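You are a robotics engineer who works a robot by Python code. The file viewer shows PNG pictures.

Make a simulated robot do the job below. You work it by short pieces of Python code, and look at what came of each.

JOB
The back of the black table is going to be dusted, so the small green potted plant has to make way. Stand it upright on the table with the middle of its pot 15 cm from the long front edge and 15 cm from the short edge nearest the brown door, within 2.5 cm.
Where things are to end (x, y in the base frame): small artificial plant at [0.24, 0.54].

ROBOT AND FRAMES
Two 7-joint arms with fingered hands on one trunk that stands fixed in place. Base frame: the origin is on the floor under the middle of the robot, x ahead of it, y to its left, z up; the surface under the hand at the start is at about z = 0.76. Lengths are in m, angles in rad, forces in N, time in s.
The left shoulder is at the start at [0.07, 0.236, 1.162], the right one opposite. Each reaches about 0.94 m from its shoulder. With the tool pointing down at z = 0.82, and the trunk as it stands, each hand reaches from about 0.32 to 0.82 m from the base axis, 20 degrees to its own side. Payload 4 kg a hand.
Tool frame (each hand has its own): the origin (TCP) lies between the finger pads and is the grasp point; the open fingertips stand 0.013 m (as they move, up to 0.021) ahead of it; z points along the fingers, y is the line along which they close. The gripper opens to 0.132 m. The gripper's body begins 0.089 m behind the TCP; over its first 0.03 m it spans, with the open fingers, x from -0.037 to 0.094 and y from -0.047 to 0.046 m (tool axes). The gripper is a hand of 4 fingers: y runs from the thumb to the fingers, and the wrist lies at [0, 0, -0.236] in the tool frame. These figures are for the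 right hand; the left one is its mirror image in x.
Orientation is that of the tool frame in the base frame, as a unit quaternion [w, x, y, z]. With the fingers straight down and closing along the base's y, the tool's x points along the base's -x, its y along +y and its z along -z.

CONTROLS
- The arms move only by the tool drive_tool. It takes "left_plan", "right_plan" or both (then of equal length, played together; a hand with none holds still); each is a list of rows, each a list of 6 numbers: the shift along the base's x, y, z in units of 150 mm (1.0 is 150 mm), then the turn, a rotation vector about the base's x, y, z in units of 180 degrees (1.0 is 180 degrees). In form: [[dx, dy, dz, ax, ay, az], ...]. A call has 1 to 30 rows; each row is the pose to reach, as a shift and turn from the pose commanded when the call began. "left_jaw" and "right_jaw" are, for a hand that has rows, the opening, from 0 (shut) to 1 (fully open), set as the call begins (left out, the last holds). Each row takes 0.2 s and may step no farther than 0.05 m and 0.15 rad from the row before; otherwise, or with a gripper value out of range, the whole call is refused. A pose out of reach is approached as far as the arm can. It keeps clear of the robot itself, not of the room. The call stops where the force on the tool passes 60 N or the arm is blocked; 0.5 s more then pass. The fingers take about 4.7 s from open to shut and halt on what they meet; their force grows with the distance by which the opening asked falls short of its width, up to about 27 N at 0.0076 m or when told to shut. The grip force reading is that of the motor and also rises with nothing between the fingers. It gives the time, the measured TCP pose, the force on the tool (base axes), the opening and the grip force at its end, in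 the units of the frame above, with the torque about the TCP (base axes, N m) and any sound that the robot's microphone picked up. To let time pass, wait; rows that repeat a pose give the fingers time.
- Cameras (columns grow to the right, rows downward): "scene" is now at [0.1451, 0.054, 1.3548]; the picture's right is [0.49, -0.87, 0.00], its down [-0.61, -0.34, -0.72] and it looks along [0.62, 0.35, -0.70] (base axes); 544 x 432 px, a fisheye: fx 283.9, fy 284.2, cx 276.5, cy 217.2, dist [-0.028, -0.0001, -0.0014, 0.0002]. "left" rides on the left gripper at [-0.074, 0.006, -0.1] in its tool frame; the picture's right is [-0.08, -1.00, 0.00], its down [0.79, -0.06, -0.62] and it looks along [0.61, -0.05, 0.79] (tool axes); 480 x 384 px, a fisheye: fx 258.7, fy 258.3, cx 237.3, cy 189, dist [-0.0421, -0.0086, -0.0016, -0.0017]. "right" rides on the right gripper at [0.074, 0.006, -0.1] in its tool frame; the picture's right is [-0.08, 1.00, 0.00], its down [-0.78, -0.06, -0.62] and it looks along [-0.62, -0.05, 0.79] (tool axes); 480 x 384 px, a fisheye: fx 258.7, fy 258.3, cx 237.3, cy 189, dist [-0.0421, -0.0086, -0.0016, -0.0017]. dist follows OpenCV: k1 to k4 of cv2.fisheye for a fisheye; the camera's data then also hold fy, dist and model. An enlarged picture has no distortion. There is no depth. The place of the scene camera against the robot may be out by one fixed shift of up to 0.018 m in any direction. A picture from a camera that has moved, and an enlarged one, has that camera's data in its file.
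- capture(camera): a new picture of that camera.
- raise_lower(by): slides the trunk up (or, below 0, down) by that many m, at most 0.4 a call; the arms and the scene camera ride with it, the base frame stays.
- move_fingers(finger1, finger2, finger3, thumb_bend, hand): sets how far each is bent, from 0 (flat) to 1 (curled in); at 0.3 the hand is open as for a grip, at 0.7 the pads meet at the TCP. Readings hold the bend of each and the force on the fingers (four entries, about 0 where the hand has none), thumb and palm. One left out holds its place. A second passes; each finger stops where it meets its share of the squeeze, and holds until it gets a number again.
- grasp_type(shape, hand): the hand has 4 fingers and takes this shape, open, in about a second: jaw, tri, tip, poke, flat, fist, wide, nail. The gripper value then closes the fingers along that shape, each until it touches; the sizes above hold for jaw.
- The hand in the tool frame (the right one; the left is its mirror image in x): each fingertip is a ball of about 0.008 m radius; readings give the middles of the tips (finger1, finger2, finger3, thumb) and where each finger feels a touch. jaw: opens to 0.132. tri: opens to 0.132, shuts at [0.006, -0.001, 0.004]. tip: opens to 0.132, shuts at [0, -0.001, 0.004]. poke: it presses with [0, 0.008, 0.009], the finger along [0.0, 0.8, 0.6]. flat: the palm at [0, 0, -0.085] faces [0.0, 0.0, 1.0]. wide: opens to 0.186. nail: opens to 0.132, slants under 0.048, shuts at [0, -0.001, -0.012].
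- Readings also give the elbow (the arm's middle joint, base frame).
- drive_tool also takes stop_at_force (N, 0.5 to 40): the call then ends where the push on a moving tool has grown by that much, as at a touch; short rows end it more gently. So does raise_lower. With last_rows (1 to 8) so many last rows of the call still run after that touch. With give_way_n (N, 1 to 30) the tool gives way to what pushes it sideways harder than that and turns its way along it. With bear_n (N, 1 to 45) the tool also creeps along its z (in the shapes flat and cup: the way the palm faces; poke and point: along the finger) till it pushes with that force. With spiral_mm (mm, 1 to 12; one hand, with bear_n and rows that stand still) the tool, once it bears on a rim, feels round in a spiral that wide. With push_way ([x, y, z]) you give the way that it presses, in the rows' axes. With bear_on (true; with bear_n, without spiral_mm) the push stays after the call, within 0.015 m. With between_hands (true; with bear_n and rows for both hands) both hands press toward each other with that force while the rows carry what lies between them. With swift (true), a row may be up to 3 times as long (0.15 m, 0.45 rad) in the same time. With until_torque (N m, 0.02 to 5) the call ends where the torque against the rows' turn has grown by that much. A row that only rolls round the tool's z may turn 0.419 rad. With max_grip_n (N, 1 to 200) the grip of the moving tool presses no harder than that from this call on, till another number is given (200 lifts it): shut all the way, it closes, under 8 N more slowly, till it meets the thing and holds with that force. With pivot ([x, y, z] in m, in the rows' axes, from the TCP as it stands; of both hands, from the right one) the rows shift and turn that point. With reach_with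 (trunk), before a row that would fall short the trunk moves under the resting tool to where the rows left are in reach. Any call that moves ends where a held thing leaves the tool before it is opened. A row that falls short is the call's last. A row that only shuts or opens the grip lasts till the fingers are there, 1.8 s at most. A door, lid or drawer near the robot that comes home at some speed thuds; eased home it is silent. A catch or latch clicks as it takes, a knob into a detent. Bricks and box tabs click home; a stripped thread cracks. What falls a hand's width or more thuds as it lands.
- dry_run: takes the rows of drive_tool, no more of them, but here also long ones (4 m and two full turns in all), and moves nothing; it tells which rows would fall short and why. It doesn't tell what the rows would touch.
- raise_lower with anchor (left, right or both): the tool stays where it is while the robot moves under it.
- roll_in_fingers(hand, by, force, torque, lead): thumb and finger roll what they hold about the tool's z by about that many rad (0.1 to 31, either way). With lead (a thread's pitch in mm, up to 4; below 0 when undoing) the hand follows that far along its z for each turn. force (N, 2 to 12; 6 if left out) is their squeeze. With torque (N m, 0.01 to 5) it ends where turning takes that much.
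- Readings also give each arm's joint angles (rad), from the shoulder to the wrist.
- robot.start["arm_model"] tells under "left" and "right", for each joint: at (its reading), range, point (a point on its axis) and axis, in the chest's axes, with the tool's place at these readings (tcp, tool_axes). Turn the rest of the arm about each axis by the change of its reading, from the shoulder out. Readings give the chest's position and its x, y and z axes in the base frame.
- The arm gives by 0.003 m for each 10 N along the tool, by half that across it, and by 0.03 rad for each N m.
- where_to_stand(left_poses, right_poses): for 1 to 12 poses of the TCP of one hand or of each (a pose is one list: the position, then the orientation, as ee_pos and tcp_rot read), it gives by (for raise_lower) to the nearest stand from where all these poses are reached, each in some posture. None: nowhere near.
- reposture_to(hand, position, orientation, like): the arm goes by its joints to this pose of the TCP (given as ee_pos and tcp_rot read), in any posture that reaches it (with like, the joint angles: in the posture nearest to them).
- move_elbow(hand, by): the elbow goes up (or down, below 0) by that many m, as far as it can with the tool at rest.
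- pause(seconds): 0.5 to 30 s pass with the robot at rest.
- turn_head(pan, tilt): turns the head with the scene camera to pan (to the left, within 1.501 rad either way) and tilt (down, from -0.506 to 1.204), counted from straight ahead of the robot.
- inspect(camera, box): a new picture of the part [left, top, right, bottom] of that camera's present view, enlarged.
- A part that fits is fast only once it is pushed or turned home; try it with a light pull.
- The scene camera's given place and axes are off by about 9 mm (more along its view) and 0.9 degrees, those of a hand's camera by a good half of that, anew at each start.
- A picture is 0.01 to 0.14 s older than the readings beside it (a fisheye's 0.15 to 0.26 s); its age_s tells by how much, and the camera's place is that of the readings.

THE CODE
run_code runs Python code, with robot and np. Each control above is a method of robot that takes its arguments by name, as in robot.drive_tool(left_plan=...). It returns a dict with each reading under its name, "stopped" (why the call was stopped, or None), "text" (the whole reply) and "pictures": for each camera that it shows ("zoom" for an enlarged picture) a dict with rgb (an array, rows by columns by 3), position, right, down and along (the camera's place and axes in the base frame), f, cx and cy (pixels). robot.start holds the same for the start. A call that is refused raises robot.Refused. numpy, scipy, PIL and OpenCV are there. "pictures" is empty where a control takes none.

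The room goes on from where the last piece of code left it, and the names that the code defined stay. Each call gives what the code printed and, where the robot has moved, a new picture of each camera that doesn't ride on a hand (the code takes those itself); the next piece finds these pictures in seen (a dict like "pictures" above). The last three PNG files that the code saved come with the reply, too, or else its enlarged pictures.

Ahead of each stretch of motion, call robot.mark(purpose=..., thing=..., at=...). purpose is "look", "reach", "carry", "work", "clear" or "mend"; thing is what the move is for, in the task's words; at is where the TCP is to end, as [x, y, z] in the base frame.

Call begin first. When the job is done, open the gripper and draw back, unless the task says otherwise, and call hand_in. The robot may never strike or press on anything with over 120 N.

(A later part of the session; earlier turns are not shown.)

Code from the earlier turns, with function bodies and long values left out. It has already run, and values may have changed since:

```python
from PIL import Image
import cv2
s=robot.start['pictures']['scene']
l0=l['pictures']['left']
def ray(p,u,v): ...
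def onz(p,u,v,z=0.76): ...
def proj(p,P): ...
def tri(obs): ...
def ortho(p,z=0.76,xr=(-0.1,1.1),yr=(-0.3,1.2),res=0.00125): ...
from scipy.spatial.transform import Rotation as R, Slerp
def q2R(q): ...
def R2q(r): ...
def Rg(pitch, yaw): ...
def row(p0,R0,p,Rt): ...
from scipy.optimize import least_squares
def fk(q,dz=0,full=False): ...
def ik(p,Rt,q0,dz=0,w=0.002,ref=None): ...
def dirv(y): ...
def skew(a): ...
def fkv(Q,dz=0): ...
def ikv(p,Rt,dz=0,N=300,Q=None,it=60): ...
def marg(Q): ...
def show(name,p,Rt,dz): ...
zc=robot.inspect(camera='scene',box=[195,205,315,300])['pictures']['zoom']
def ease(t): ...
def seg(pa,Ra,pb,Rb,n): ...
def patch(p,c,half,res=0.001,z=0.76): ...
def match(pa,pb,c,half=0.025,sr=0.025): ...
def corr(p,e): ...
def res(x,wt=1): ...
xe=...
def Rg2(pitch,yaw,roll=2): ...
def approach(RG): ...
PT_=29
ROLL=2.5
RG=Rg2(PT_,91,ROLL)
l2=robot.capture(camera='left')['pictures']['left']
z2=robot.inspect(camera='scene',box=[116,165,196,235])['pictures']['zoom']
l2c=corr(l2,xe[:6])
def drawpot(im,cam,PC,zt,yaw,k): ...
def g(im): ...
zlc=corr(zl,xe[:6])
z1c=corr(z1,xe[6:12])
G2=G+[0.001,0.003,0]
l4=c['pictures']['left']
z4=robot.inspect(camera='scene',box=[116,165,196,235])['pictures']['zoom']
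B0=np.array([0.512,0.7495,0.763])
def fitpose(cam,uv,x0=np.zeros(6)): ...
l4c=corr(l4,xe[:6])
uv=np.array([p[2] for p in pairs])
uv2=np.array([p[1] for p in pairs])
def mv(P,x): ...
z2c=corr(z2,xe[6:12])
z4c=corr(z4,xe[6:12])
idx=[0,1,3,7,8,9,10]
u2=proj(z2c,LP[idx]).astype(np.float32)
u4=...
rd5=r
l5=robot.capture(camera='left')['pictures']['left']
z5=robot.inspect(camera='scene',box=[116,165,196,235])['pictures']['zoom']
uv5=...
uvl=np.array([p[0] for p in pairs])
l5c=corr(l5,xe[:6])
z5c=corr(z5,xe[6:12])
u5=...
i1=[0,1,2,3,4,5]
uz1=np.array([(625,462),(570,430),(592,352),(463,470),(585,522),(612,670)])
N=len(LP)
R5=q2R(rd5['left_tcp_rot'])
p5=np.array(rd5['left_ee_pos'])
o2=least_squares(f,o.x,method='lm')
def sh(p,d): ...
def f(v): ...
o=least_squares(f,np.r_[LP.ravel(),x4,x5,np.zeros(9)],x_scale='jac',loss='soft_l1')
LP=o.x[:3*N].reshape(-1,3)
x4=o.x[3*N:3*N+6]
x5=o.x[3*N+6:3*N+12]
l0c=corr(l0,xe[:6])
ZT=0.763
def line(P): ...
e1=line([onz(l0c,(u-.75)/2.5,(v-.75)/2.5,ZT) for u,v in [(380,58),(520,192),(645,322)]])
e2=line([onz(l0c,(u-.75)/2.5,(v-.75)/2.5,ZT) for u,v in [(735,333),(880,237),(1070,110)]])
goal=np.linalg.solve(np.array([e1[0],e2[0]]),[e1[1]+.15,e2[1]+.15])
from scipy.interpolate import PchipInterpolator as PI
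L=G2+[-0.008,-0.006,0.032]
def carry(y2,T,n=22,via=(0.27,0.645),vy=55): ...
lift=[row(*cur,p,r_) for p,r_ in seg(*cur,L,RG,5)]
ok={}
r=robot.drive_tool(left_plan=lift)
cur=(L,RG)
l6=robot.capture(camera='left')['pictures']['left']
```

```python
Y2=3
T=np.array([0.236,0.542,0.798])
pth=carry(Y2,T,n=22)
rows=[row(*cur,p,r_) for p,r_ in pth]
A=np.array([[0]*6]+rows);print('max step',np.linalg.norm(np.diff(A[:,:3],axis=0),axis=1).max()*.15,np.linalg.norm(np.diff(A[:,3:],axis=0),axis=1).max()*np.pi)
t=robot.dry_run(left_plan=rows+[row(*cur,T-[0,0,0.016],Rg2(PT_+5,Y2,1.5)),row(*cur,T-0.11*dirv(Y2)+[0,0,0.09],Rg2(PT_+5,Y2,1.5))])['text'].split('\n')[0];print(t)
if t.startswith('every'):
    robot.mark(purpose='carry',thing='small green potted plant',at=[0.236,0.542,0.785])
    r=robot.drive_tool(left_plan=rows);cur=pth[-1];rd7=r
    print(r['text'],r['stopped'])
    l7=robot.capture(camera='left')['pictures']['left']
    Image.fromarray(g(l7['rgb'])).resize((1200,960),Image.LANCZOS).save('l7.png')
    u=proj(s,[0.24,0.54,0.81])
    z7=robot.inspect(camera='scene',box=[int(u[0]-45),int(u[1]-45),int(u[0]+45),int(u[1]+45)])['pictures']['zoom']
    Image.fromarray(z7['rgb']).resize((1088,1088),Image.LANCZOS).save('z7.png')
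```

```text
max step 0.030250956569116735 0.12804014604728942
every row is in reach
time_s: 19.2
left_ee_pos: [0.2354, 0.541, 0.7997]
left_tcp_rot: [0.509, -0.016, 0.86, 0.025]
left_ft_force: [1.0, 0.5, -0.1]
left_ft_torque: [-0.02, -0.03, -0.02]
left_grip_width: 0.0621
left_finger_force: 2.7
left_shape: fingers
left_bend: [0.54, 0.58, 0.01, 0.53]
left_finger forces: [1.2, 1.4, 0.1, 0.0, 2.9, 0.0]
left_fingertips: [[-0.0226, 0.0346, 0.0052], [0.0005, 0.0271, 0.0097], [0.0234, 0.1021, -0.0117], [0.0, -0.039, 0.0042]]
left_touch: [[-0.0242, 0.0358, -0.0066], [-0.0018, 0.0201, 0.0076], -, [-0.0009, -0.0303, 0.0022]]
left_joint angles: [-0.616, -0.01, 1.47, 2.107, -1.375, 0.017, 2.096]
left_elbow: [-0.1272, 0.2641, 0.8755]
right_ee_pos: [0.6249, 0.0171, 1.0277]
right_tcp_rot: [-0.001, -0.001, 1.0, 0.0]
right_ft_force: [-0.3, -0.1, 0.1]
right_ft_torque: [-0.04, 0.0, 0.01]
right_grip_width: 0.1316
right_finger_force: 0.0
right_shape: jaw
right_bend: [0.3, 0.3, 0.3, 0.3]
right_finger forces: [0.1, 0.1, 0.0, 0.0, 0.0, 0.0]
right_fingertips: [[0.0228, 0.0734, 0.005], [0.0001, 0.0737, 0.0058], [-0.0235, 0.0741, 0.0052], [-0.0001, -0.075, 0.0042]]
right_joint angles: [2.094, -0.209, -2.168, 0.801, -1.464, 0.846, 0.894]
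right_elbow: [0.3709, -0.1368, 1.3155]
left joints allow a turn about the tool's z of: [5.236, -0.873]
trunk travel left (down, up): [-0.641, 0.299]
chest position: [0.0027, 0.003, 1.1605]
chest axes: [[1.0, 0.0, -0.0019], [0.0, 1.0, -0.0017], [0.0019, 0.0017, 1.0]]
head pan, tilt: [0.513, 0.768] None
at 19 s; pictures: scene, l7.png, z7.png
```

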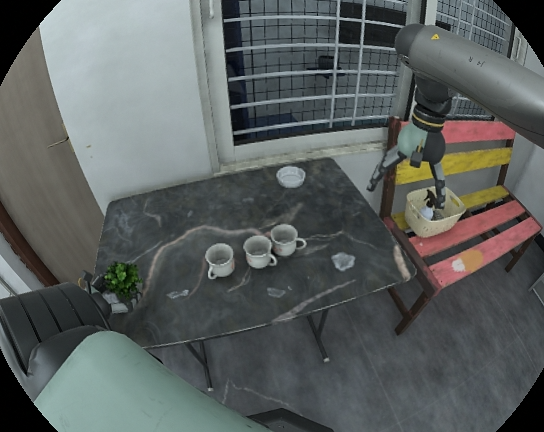

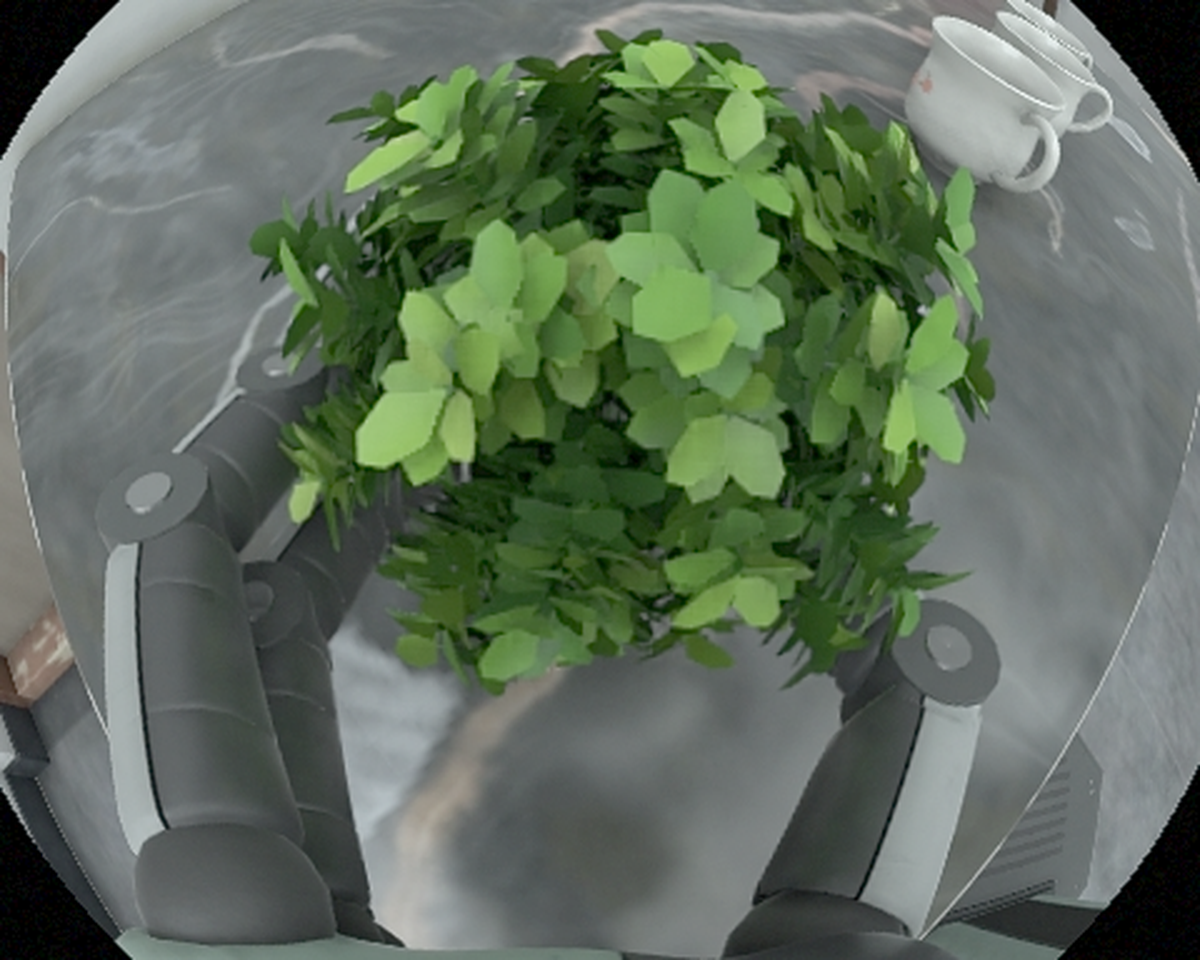

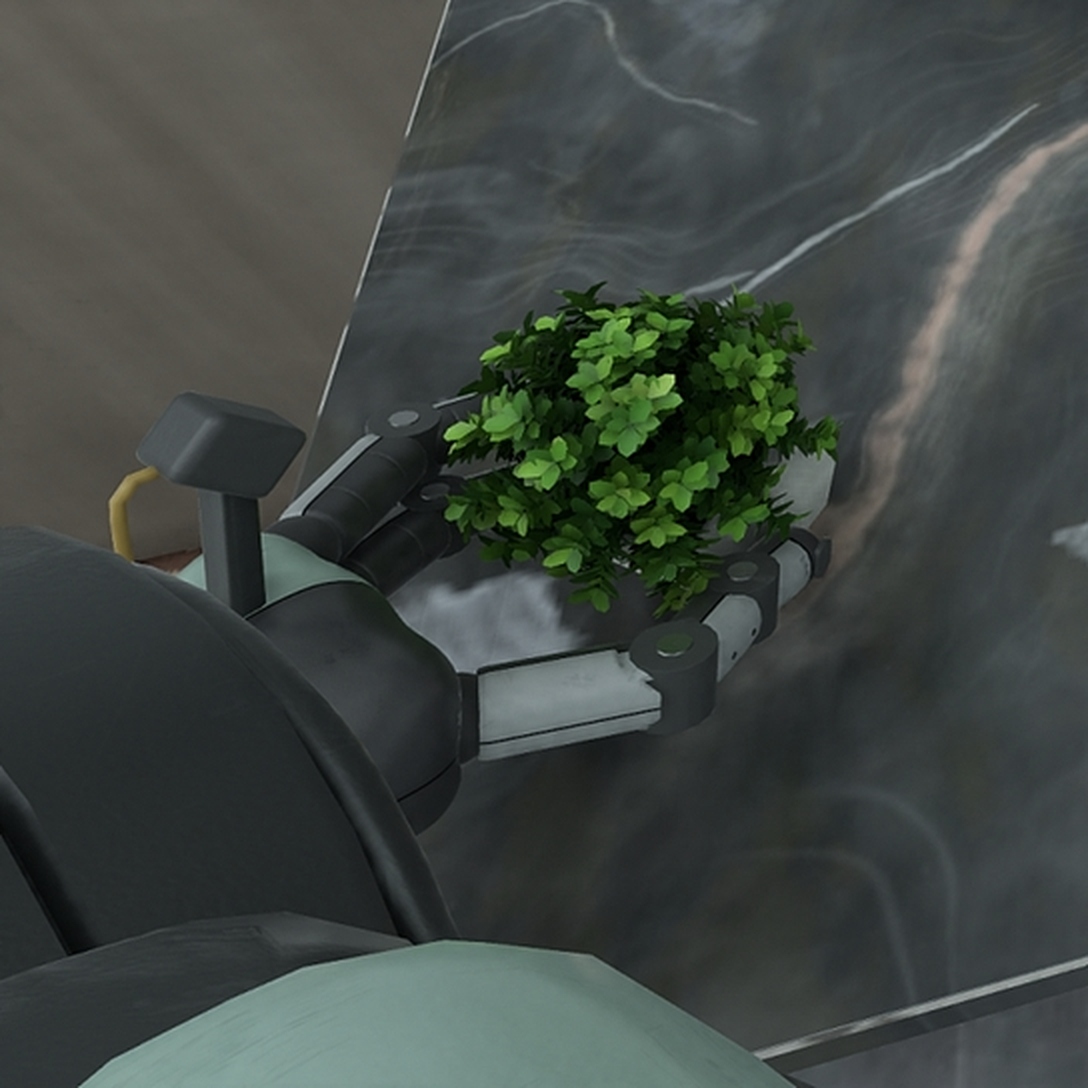

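```python
l7c=corr(l7,xe[:6])
off=R5.inv().apply(B0+x5[:3]-p5)
pot=q2R(rd7['left_tcp_rot']).apply(off)+rd7['left_ee_pos'];print('pot bottom',pot)
f1=line([onz(l7c,(u-.75)/2.5,(v-.75)/2.5,ZT) for u,v in [(7,300),(25,500),(65,635),(100,720)]])
f2=line([onz(l7c,(u-.75)/2.5,(v-.75)/2.5,ZT) for u,v in [(1165,520),(1090,700),(1000,840),(935,925)]])
print(f1,f2,'edge distances',f1[0]@pot[:2]-f1[1],f2[0]@pot[:2]-f2[1])
D=np.array([0.2375,0.5425,0.7835]);RD=Rg2(PT_+2,Y2,1.3)
robot.mark(purpose='carry',thing='small green potted plant',at=D.tolist())
r=robot.drive_tool(left_plan=[row(*cur,p,r_) for p,r_ in seg(*cur,D,RD,6)],stop_at_force=3);rd8=r
print(r['text'].split('right_ee_pos')[0],r['stopped'])
cur=(D,RD) if not r['stopped'] else (np.array(r['left_ee_pos']),q2R(r['left_tcp_rot']))
l8=robot.capture(camera='left')['pictures']['left']
Image.fromarray(g(l8['rgb'])).resize((1200,960),Image.LANCZOS).save('l8.png')
z8=robot.inspect(camera='scene',box=[int(u[0]-45),int(u[1]-45),int(u[0]+45),int(u[1]+45)])['pictures']['zoom']
Image.fromarray(z8['rgb']).resize((1088,1088),Image.LANCZOS).save('z8.png')
```

```text
pot bottom [0.2389 0.5368 0.7781]
(array([ 0.7039, -0.7103]), np.float64(-0.36191629558193716)) (array([0.6962, 0.7178]), np.float64(0.40064382971396656)) edge distances 0.1488136864388143 0.15102212878414772
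time_s: 20.8
left_ee_pos: [0.2363, 0.5409, 0.7856]
left_tcp_rot: [0.493, -0.016, 0.87, 0.025]
left_ft_force: [0.0, -0.1, -0.6]
left_ft_torque: [0.0, -0.01, 0.01]
left_grip_width: 0.0621
left_finger_force: 2.7
left_shape: fingers
left_bend: [0.54, 0.58, 0.01, 0.53]
left_finger forces: [1.3, 1.3, 0.0, 0.0, 2.9, 0.0]
left_fingertips: [[-0.0226, 0.0346, 0.0052], [0.0005, 0.0271, 0.0097], [0.0234, 0.1021, -0.0117], [0.0, -0.039, 0.0042]]
left_touch: [[-0.0239, 0.0361, -0.0072], [-0.0018, 0.0198, 0.008], -, [-0.0012, -0.0313, 0.0019]]
left_joint angles: [-0.773, 0.024, 1.311, 2.107, -1.175, 0.04, 2.117]
left_elbow: [-0.1682, 0.2771, 0.9087]
 None
at 21 s; pictures: scene, l8.png, z8.png
```

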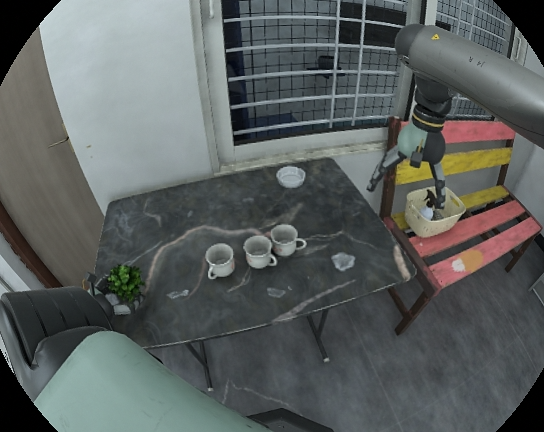

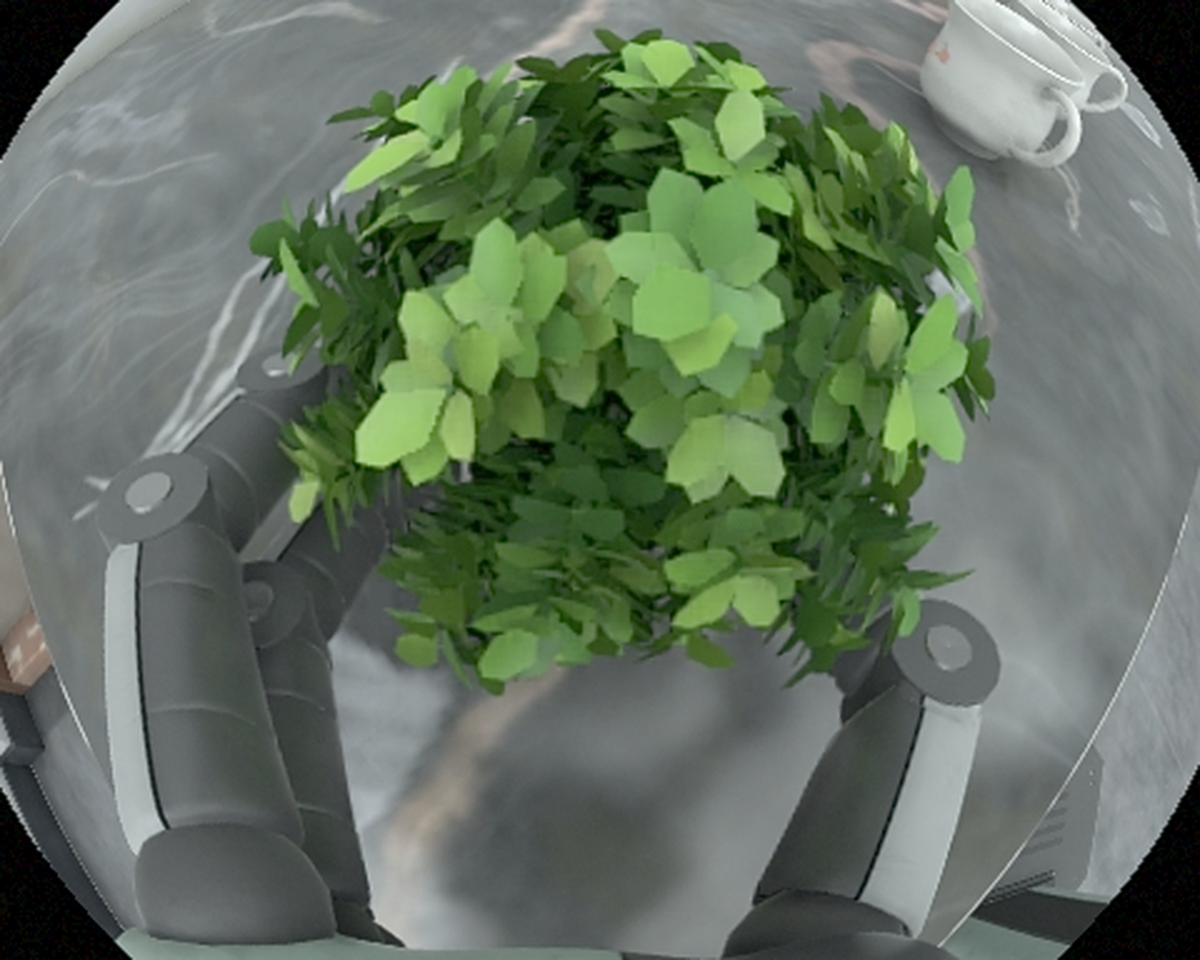

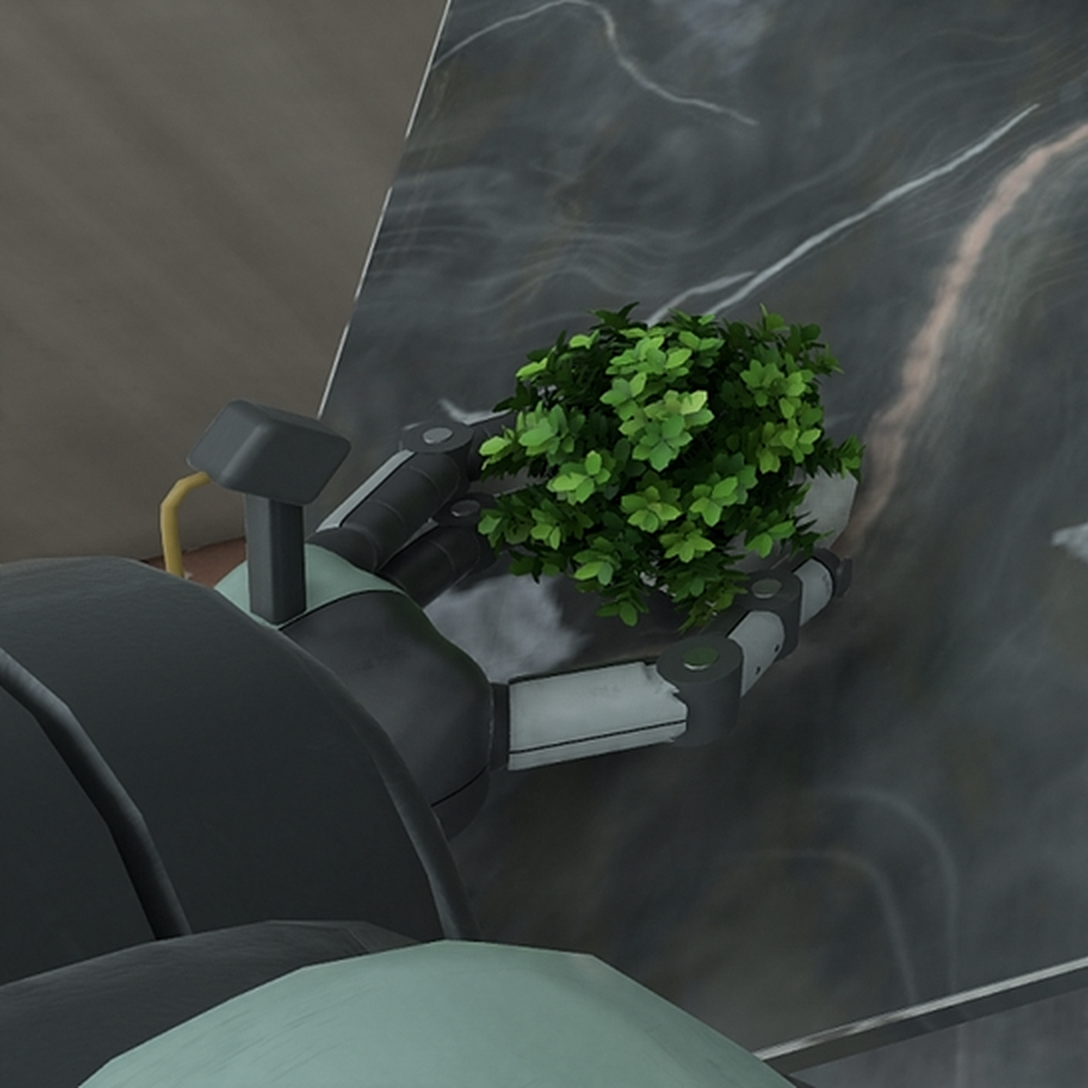

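```python
D2=cur[0]-[0,0,0.003]
robot.mark(purpose='carry',thing='small green potted plant',at=D2.tolist())
r=robot.drive_tool(left_plan=[[0,0,-k*0.001/0.15,0,0,0] for k in (1,2,3)],stop_at_force=2);rd9=r
print(r['text'].split('right_ee_pos')[0],r['stopped'])
cur=(D2,RD) if not r['stopped'] else (np.array(r['left_ee_pos']),q2R(r['left_tcp_rot']))
l9=robot.capture(camera='left')['pictures']['left']
Image.fromarray(g(l9['rgb'])).resize((1200,960),Image.LANCZOS).save('l9.png')
pts=(np.array([(730,580),(725,420),(908,380),(450,390),(530,632),(740,120),(672,305),(665,60),(390,160)])/2.5).astype(np.float32)
q,st,_=cv2.calcOpticalFlowPyrLK(cv2.cvtColor(l8['rgb'],cv2.COLOR_RGB2GRAY),cv2.cvtColor(l9['rgb'],cv2.COLOR_RGB2GRAY),pts,None,winSize=(21,21),maxLevel=2)
print((q-pts).round(2))
```

```text
time_s: 21.9
left_ee_pos: [0.2353, 0.5393, 0.7814]
left_tcp_rot: [0.493, -0.015, 0.869, 0.023]
left_ft_force: [0.5, 0.4, -0.2]
left_ft_torque: [-0.01, -0.02, 0.0]
left_grip_width: 0.0628
left_finger_force: 0.9
left_shape: fingers
left_bend: [0.54, 0.58, 0.01, 0.52]
left_finger forces: [0.2, 0.7, 0.0, 0.1, 0.6, 0.0]
left_fingertips: [[-0.0226, 0.0346, 0.0052], [0.0003, 0.0265, 0.0092], [0.0234, 0.1021, -0.0117], [0.0, -0.039, 0.0042]]
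left_touch: [-, [-0.0021, 0.0194, 0.0076], -, [-0.0017, -0.0312, -0.0005]]
left_joint angles: [-0.771, 0.021, 1.306, 2.101, -1.173, 0.04, 2.108]
left_elbow: [-0.167, 0.2711, 0.9053]
 None
[[   2.31  -12.7 ]
 [   1.62  -15.69]
 [   2.39  -20.37]
 [  -2.92  -17.69]
 [  -0.91  -12.1 ]
 [  -1.66  -12.24]
 [-302.21   38.15]
 [  -2.15   -9.52]
 [  -4.7   -12.42]]
at 22 s; pictures: scene, l9.png
```

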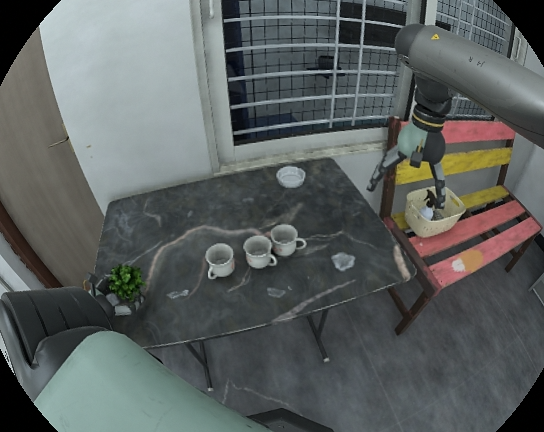

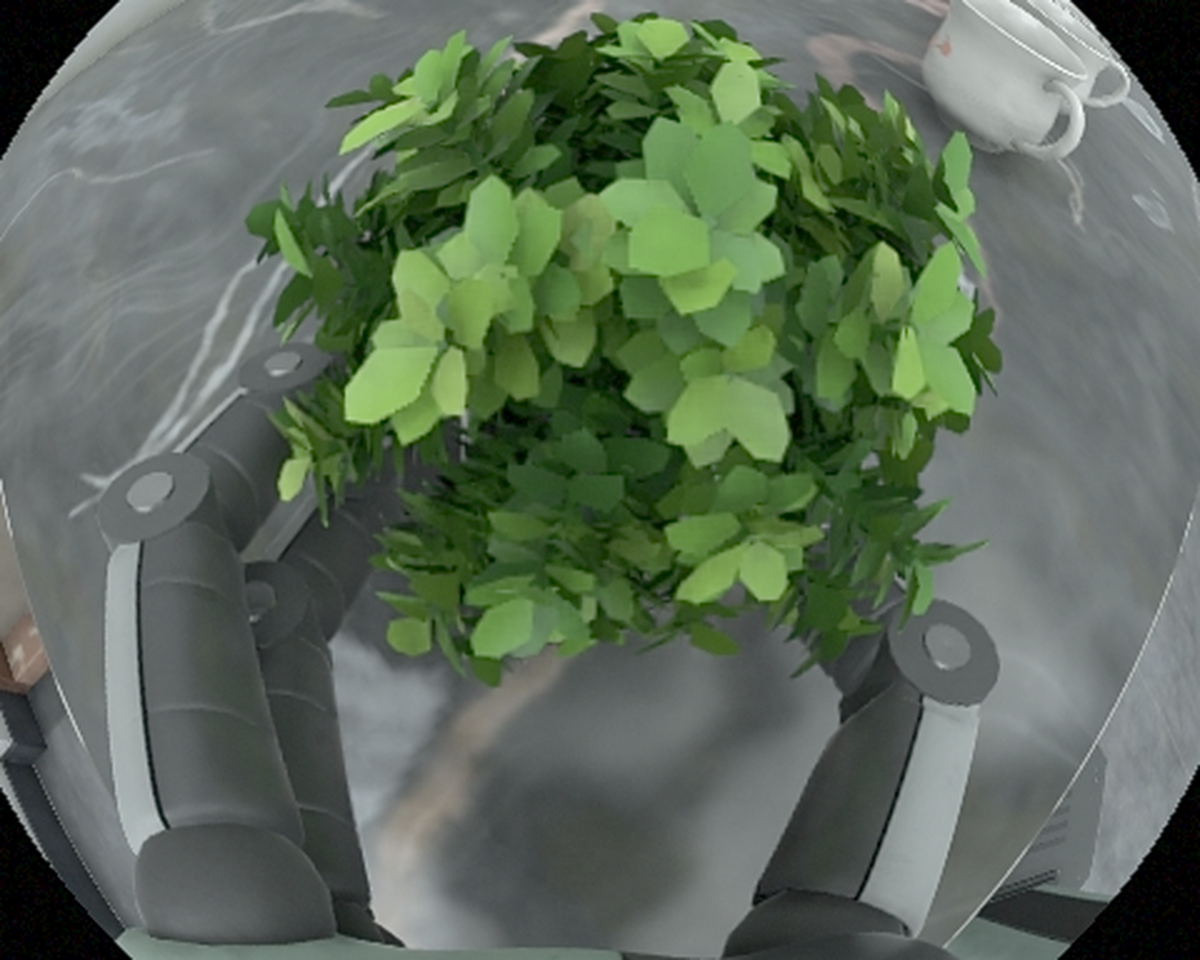

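```python
pc,Rc=cur
E=pc-0.12*dirv(Y2)+[0,0.01,0.11];C=pc-0.08*dirv(Y2)+[0,0,0.025]
rows=[]
for t in np.arange(1,11)/10:
    w=ease(t);rows.append(row(pc,Rc,(1-w)**2*pc+2*w*(1-w)*C+w*w*E,Rc))
t=robot.dry_run(left_plan=rows)['text'];print(t)
robot.mark(purpose='clear',thing='small green potted plant',at=E.tolist())
r=robot.move_fingers(finger1=0.3,finger2=0.3,thumb_bend=0.3,hand='left')
print(r['text'].split('right_ee_pos')[0],r['stopped'])
ft=np.array(r['left_fingertips'])
if t.startswith('every') and ft[0,1]>0.058 and ft[1,1]>0.05 and ft[3,1]<-0.055:
    r=robot.drive_tool(left_plan=rows);cur=(E,Rc)
    print(r['text'].split('right_ee_pos')[0],r['stopped'])
rd10=r
l10=robot.capture(camera='left')['pictures']['left']
Image.fromarray(l10['rgb']).resize((1200,960),Image.LANCZOS).save('l10.png')
z10=robot.inspect(camera='scene',box=[int(u[0]-45),int(u[1]-45),int(u[0]+45),int(u[1]+45)])['pictures']['zoom']
Image.fromarray(z10['rgb']).resize((1088,1088),Image.LANCZOS).save('z10.png')
```

```text
every row is in reach
left fingertips at the last pose, as now bent (base frame): [[0.131, 0.58, 0.909], [0.123, 0.571, 0.887], [0.09, 0.645, 0.88], [0.122, 0.505, 0.888]]
time_s: 23.2
left_ee_pos: [0.2353, 0.5394, 0.7814]
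left_tcp_rot: [0.493, -0.016, 0.87, 0.024]
left_ft_force: [-0.4, 0.2, -0.6]
left_mean force: [-0.19, 0.02, 0.08]
left_ft_torque: [0.02, 0.01, -0.02]
left_grip_width: 0.0861
left_finger_force: 0.0
left_shape: fingers
left_bend: [0.43, 0.46, 0.01, 0.53]
left_finger forces: [0.0, 0.1, 0.0, 0.1, 0.1, 0.0]
left_fingertips: [[-0.0235, 0.0521, 0.0061], [-0.0004, 0.0457, 0.0112], [0.0234, 0.1021, -0.0117], [0.0001, -0.0457, 0.0058]]
left_joint angles: [-0.771, 0.021, 1.306, 2.101, -1.173, 0.04, 2.108]
left_elbow: [-0.167, 0.2711, 0.9053]
 None
at 23 s; pictures: scene, l10.png, z10.png
```

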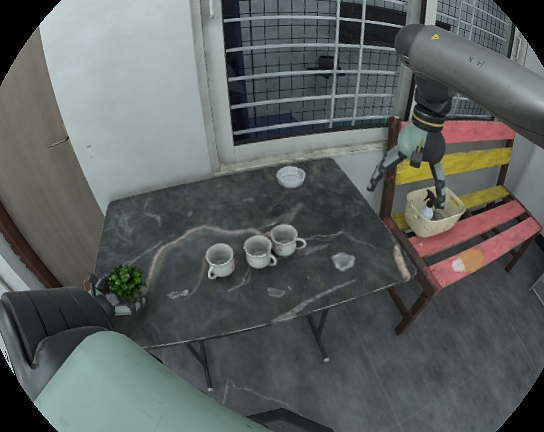

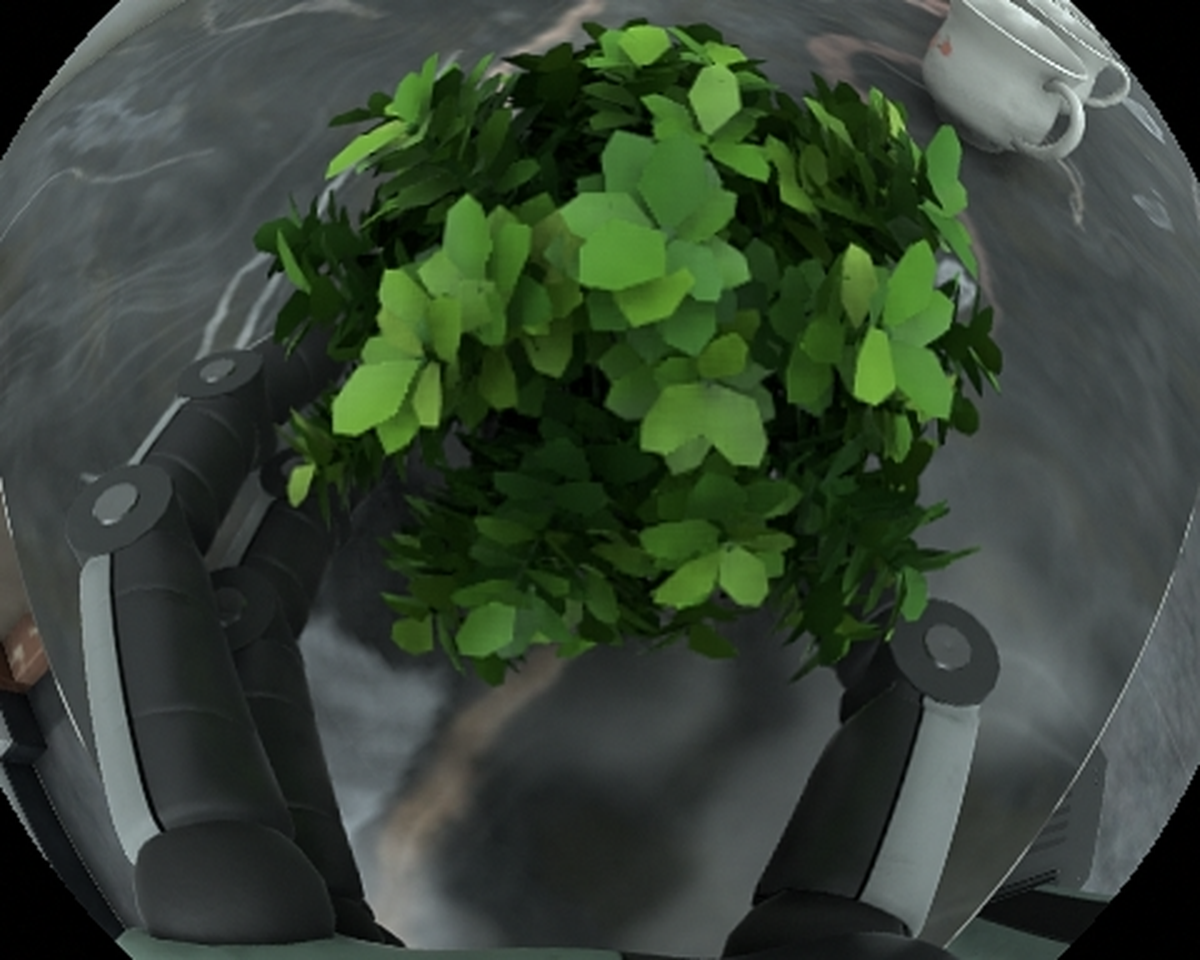

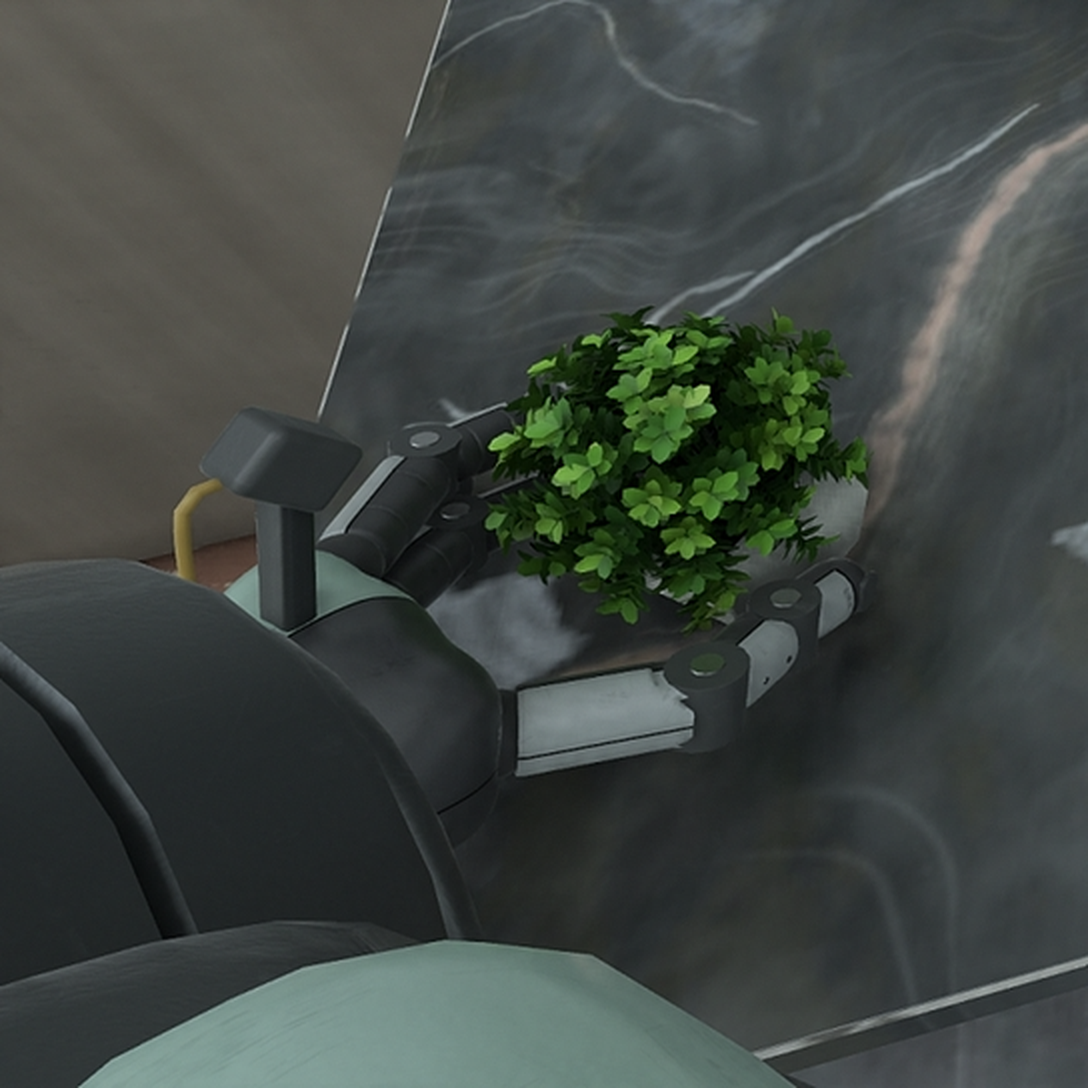

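```python
robot.mark(purpose='clear',thing='small green potted plant',at=E.tolist())
r=robot.move_fingers(finger1=0.3,finger2=0.3,thumb_bend=0.3,hand='left')
print(r['text'].split('right_ee_pos')[0],r['stopped'])
ft=np.array(r['left_fingertips'])
if ft[0,1]>0.058 and ft[1,1]>0.05 and ft[3,1]<-0.055:
    r=robot.drive_tool(left_plan=rows);cur=(E,Rc)
    print(r['text'].split('right_ee_pos')[0],r['stopped'])
rd10=r
l11=robot.capture(camera='left')['pictures']['left']
Image.fromarray(l11['rgb']).resize((1200,960),Image.LANCZOS).save('l11.png')
z11=robot.inspect(camera='scene',box=[int(u[0]-45),int(u[1]-45),int(u[0]+45),int(u[1]+45)])['pictures']['zoom']
Image.fromarray(z11['rgb']).resize((1088,1088),Image.LANCZOS).save('z11.png')
```

```text
time_s: 24.5
left_ee_pos: [0.2353, 0.5394, 0.7815]
left_tcp_rot: [0.493, -0.016, 0.87, 0.024]
left_ft_force: [-0.9, -0.6, -0.4]
left_mean force: [-0.16, -0.02, 0.17]
left_ft_torque: [0.04, 0.03, 0.0]
left_grip_width: 0.1015
left_finger_force: 0.1
left_shape: fingers
left_bend: [0.39, 0.34, 0.01, 0.38]
left_finger forces: [0.0, 0.0, 0.0, 0.0, 0.0, 0.0]
left_fingertips: [[-0.0227, 0.0594, 0.0068], [-0.0005, 0.0675, 0.0056], [0.0234, 0.1021, -0.0117], [-0.0003, -0.055, 0.0062]]
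left_joint angles: [-0.771, 0.021, 1.306, 2.101, -1.173, 0.04, 2.108]
left_elbow: [-0.167, 0.2711, 0.9053]
 None
at 25 s; pictures: scene, l11.png, z11.png
```

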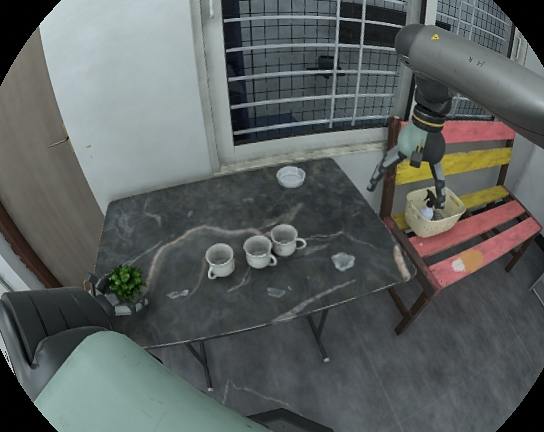

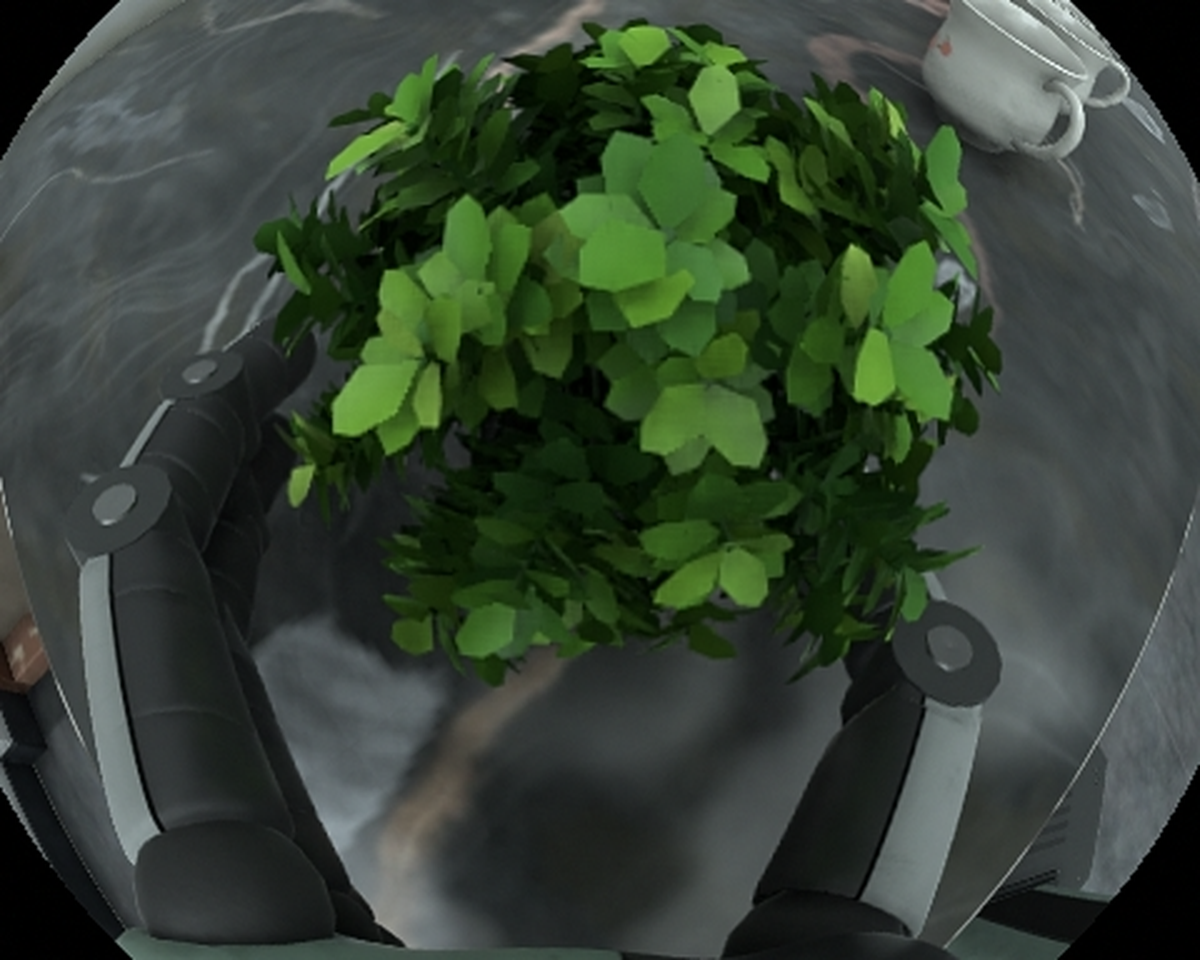

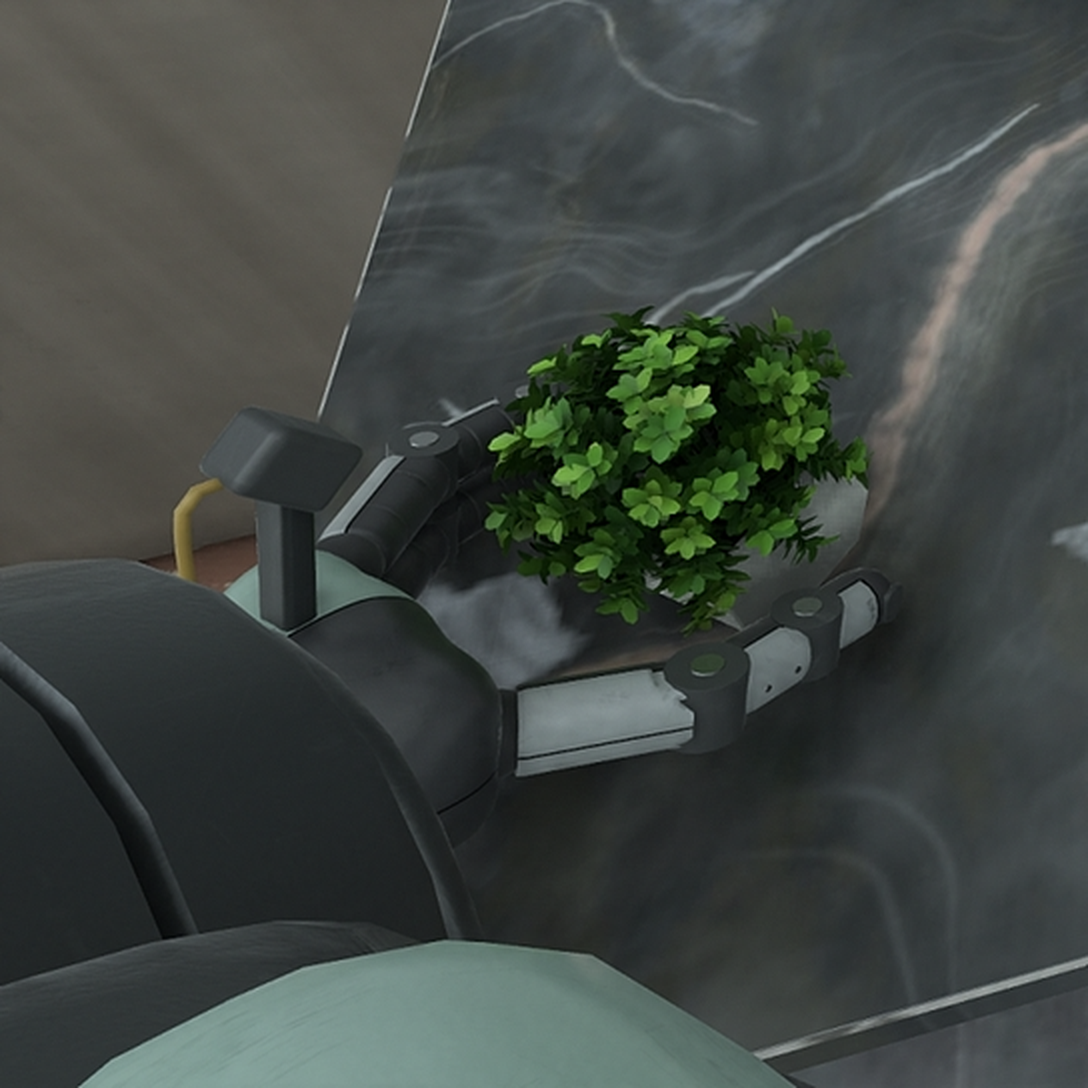

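```python
C=pc-0.09*dirv(Y2)+[0,-0.003,0.018];E=pc-0.12*dirv(Y2)+[0,0.005,0.11]
rows=[]
for t in np.arange(1,11)/10:
    w=ease(t);rows.append(row(pc,Rc,(1-w)**2*pc+2*w*(1-w)*C+w*w*E,Rc))
t=robot.dry_run(left_plan=rows)['text'];print(t)
if t.startswith('every'):
    robot.mark(purpose='clear',thing='small green potted plant',at=E.tolist())
    r=robot.drive_tool(left_plan=rows);cur=(E,Rc);rd12=r
    print(r['text'].split('right_ee_pos')[0],r['stopped'])
l12=robot.capture(camera='left')['pictures']['left']
Image.fromarray(l12['rgb']).resize((1200,960),Image.LANCZOS).save('l12.png')
z12=robot.inspect(camera='scene',box=[int(u[0]-45),int(u[1]-45),int(u[0]+45),int(u[1]+45)])['pictures']['zoom']
Image.fromarray(z12['rgb']).resize((1088,1088),Image.LANCZOS).save('z12.png')
zc2=robot.inspect(camera='scene',box=[195,205,315,300])['pictures']['zoom']
Image.fromarray(np.hstack([zc['rgb'],zc2['rgb']])).save('cups.png')
```

```text
every row is in reach
left fingertips at the last pose, as now bent (base frame): [[0.132, 0.599, 0.909], [0.119, 0.607, 0.89], [0.09, 0.64, 0.88], [0.126, 0.485, 0.887]]
time_s: 27.0
left_ee_pos: [0.1181, 0.5401, 0.8923]
left_tcp_rot: [0.493, -0.016, 0.87, 0.024]
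left_ft_force: [-0.7, 0.2, 0.0]
left_ft_torque: [0.01, -0.02, -0.01]
left_grip_width: 0.1265
left_finger_force: 0.0
left_shape: fingers
left_bend: [0.35, 0.3, 0.01, 0.3]
left_finger forces: [0.0, 0.0, 0.1, 0.1, 0.0, 0.1]
left_fingertips: [[-0.0232, 0.066, 0.0063], [0.0004, 0.0734, 0.0044], [0.0234, 0.1021, -0.0117], [-0.0003, -0.0739, 0.0042]]
left_joint angles: [-1.052, -0.049, 1.655, 2.203, -1.281, 0.435, 2.257]
left_elbow: [-0.2329, 0.25, 0.9891]
 None
at 27 s; pictures: scene, l12.png, z12.png, cups.png
```

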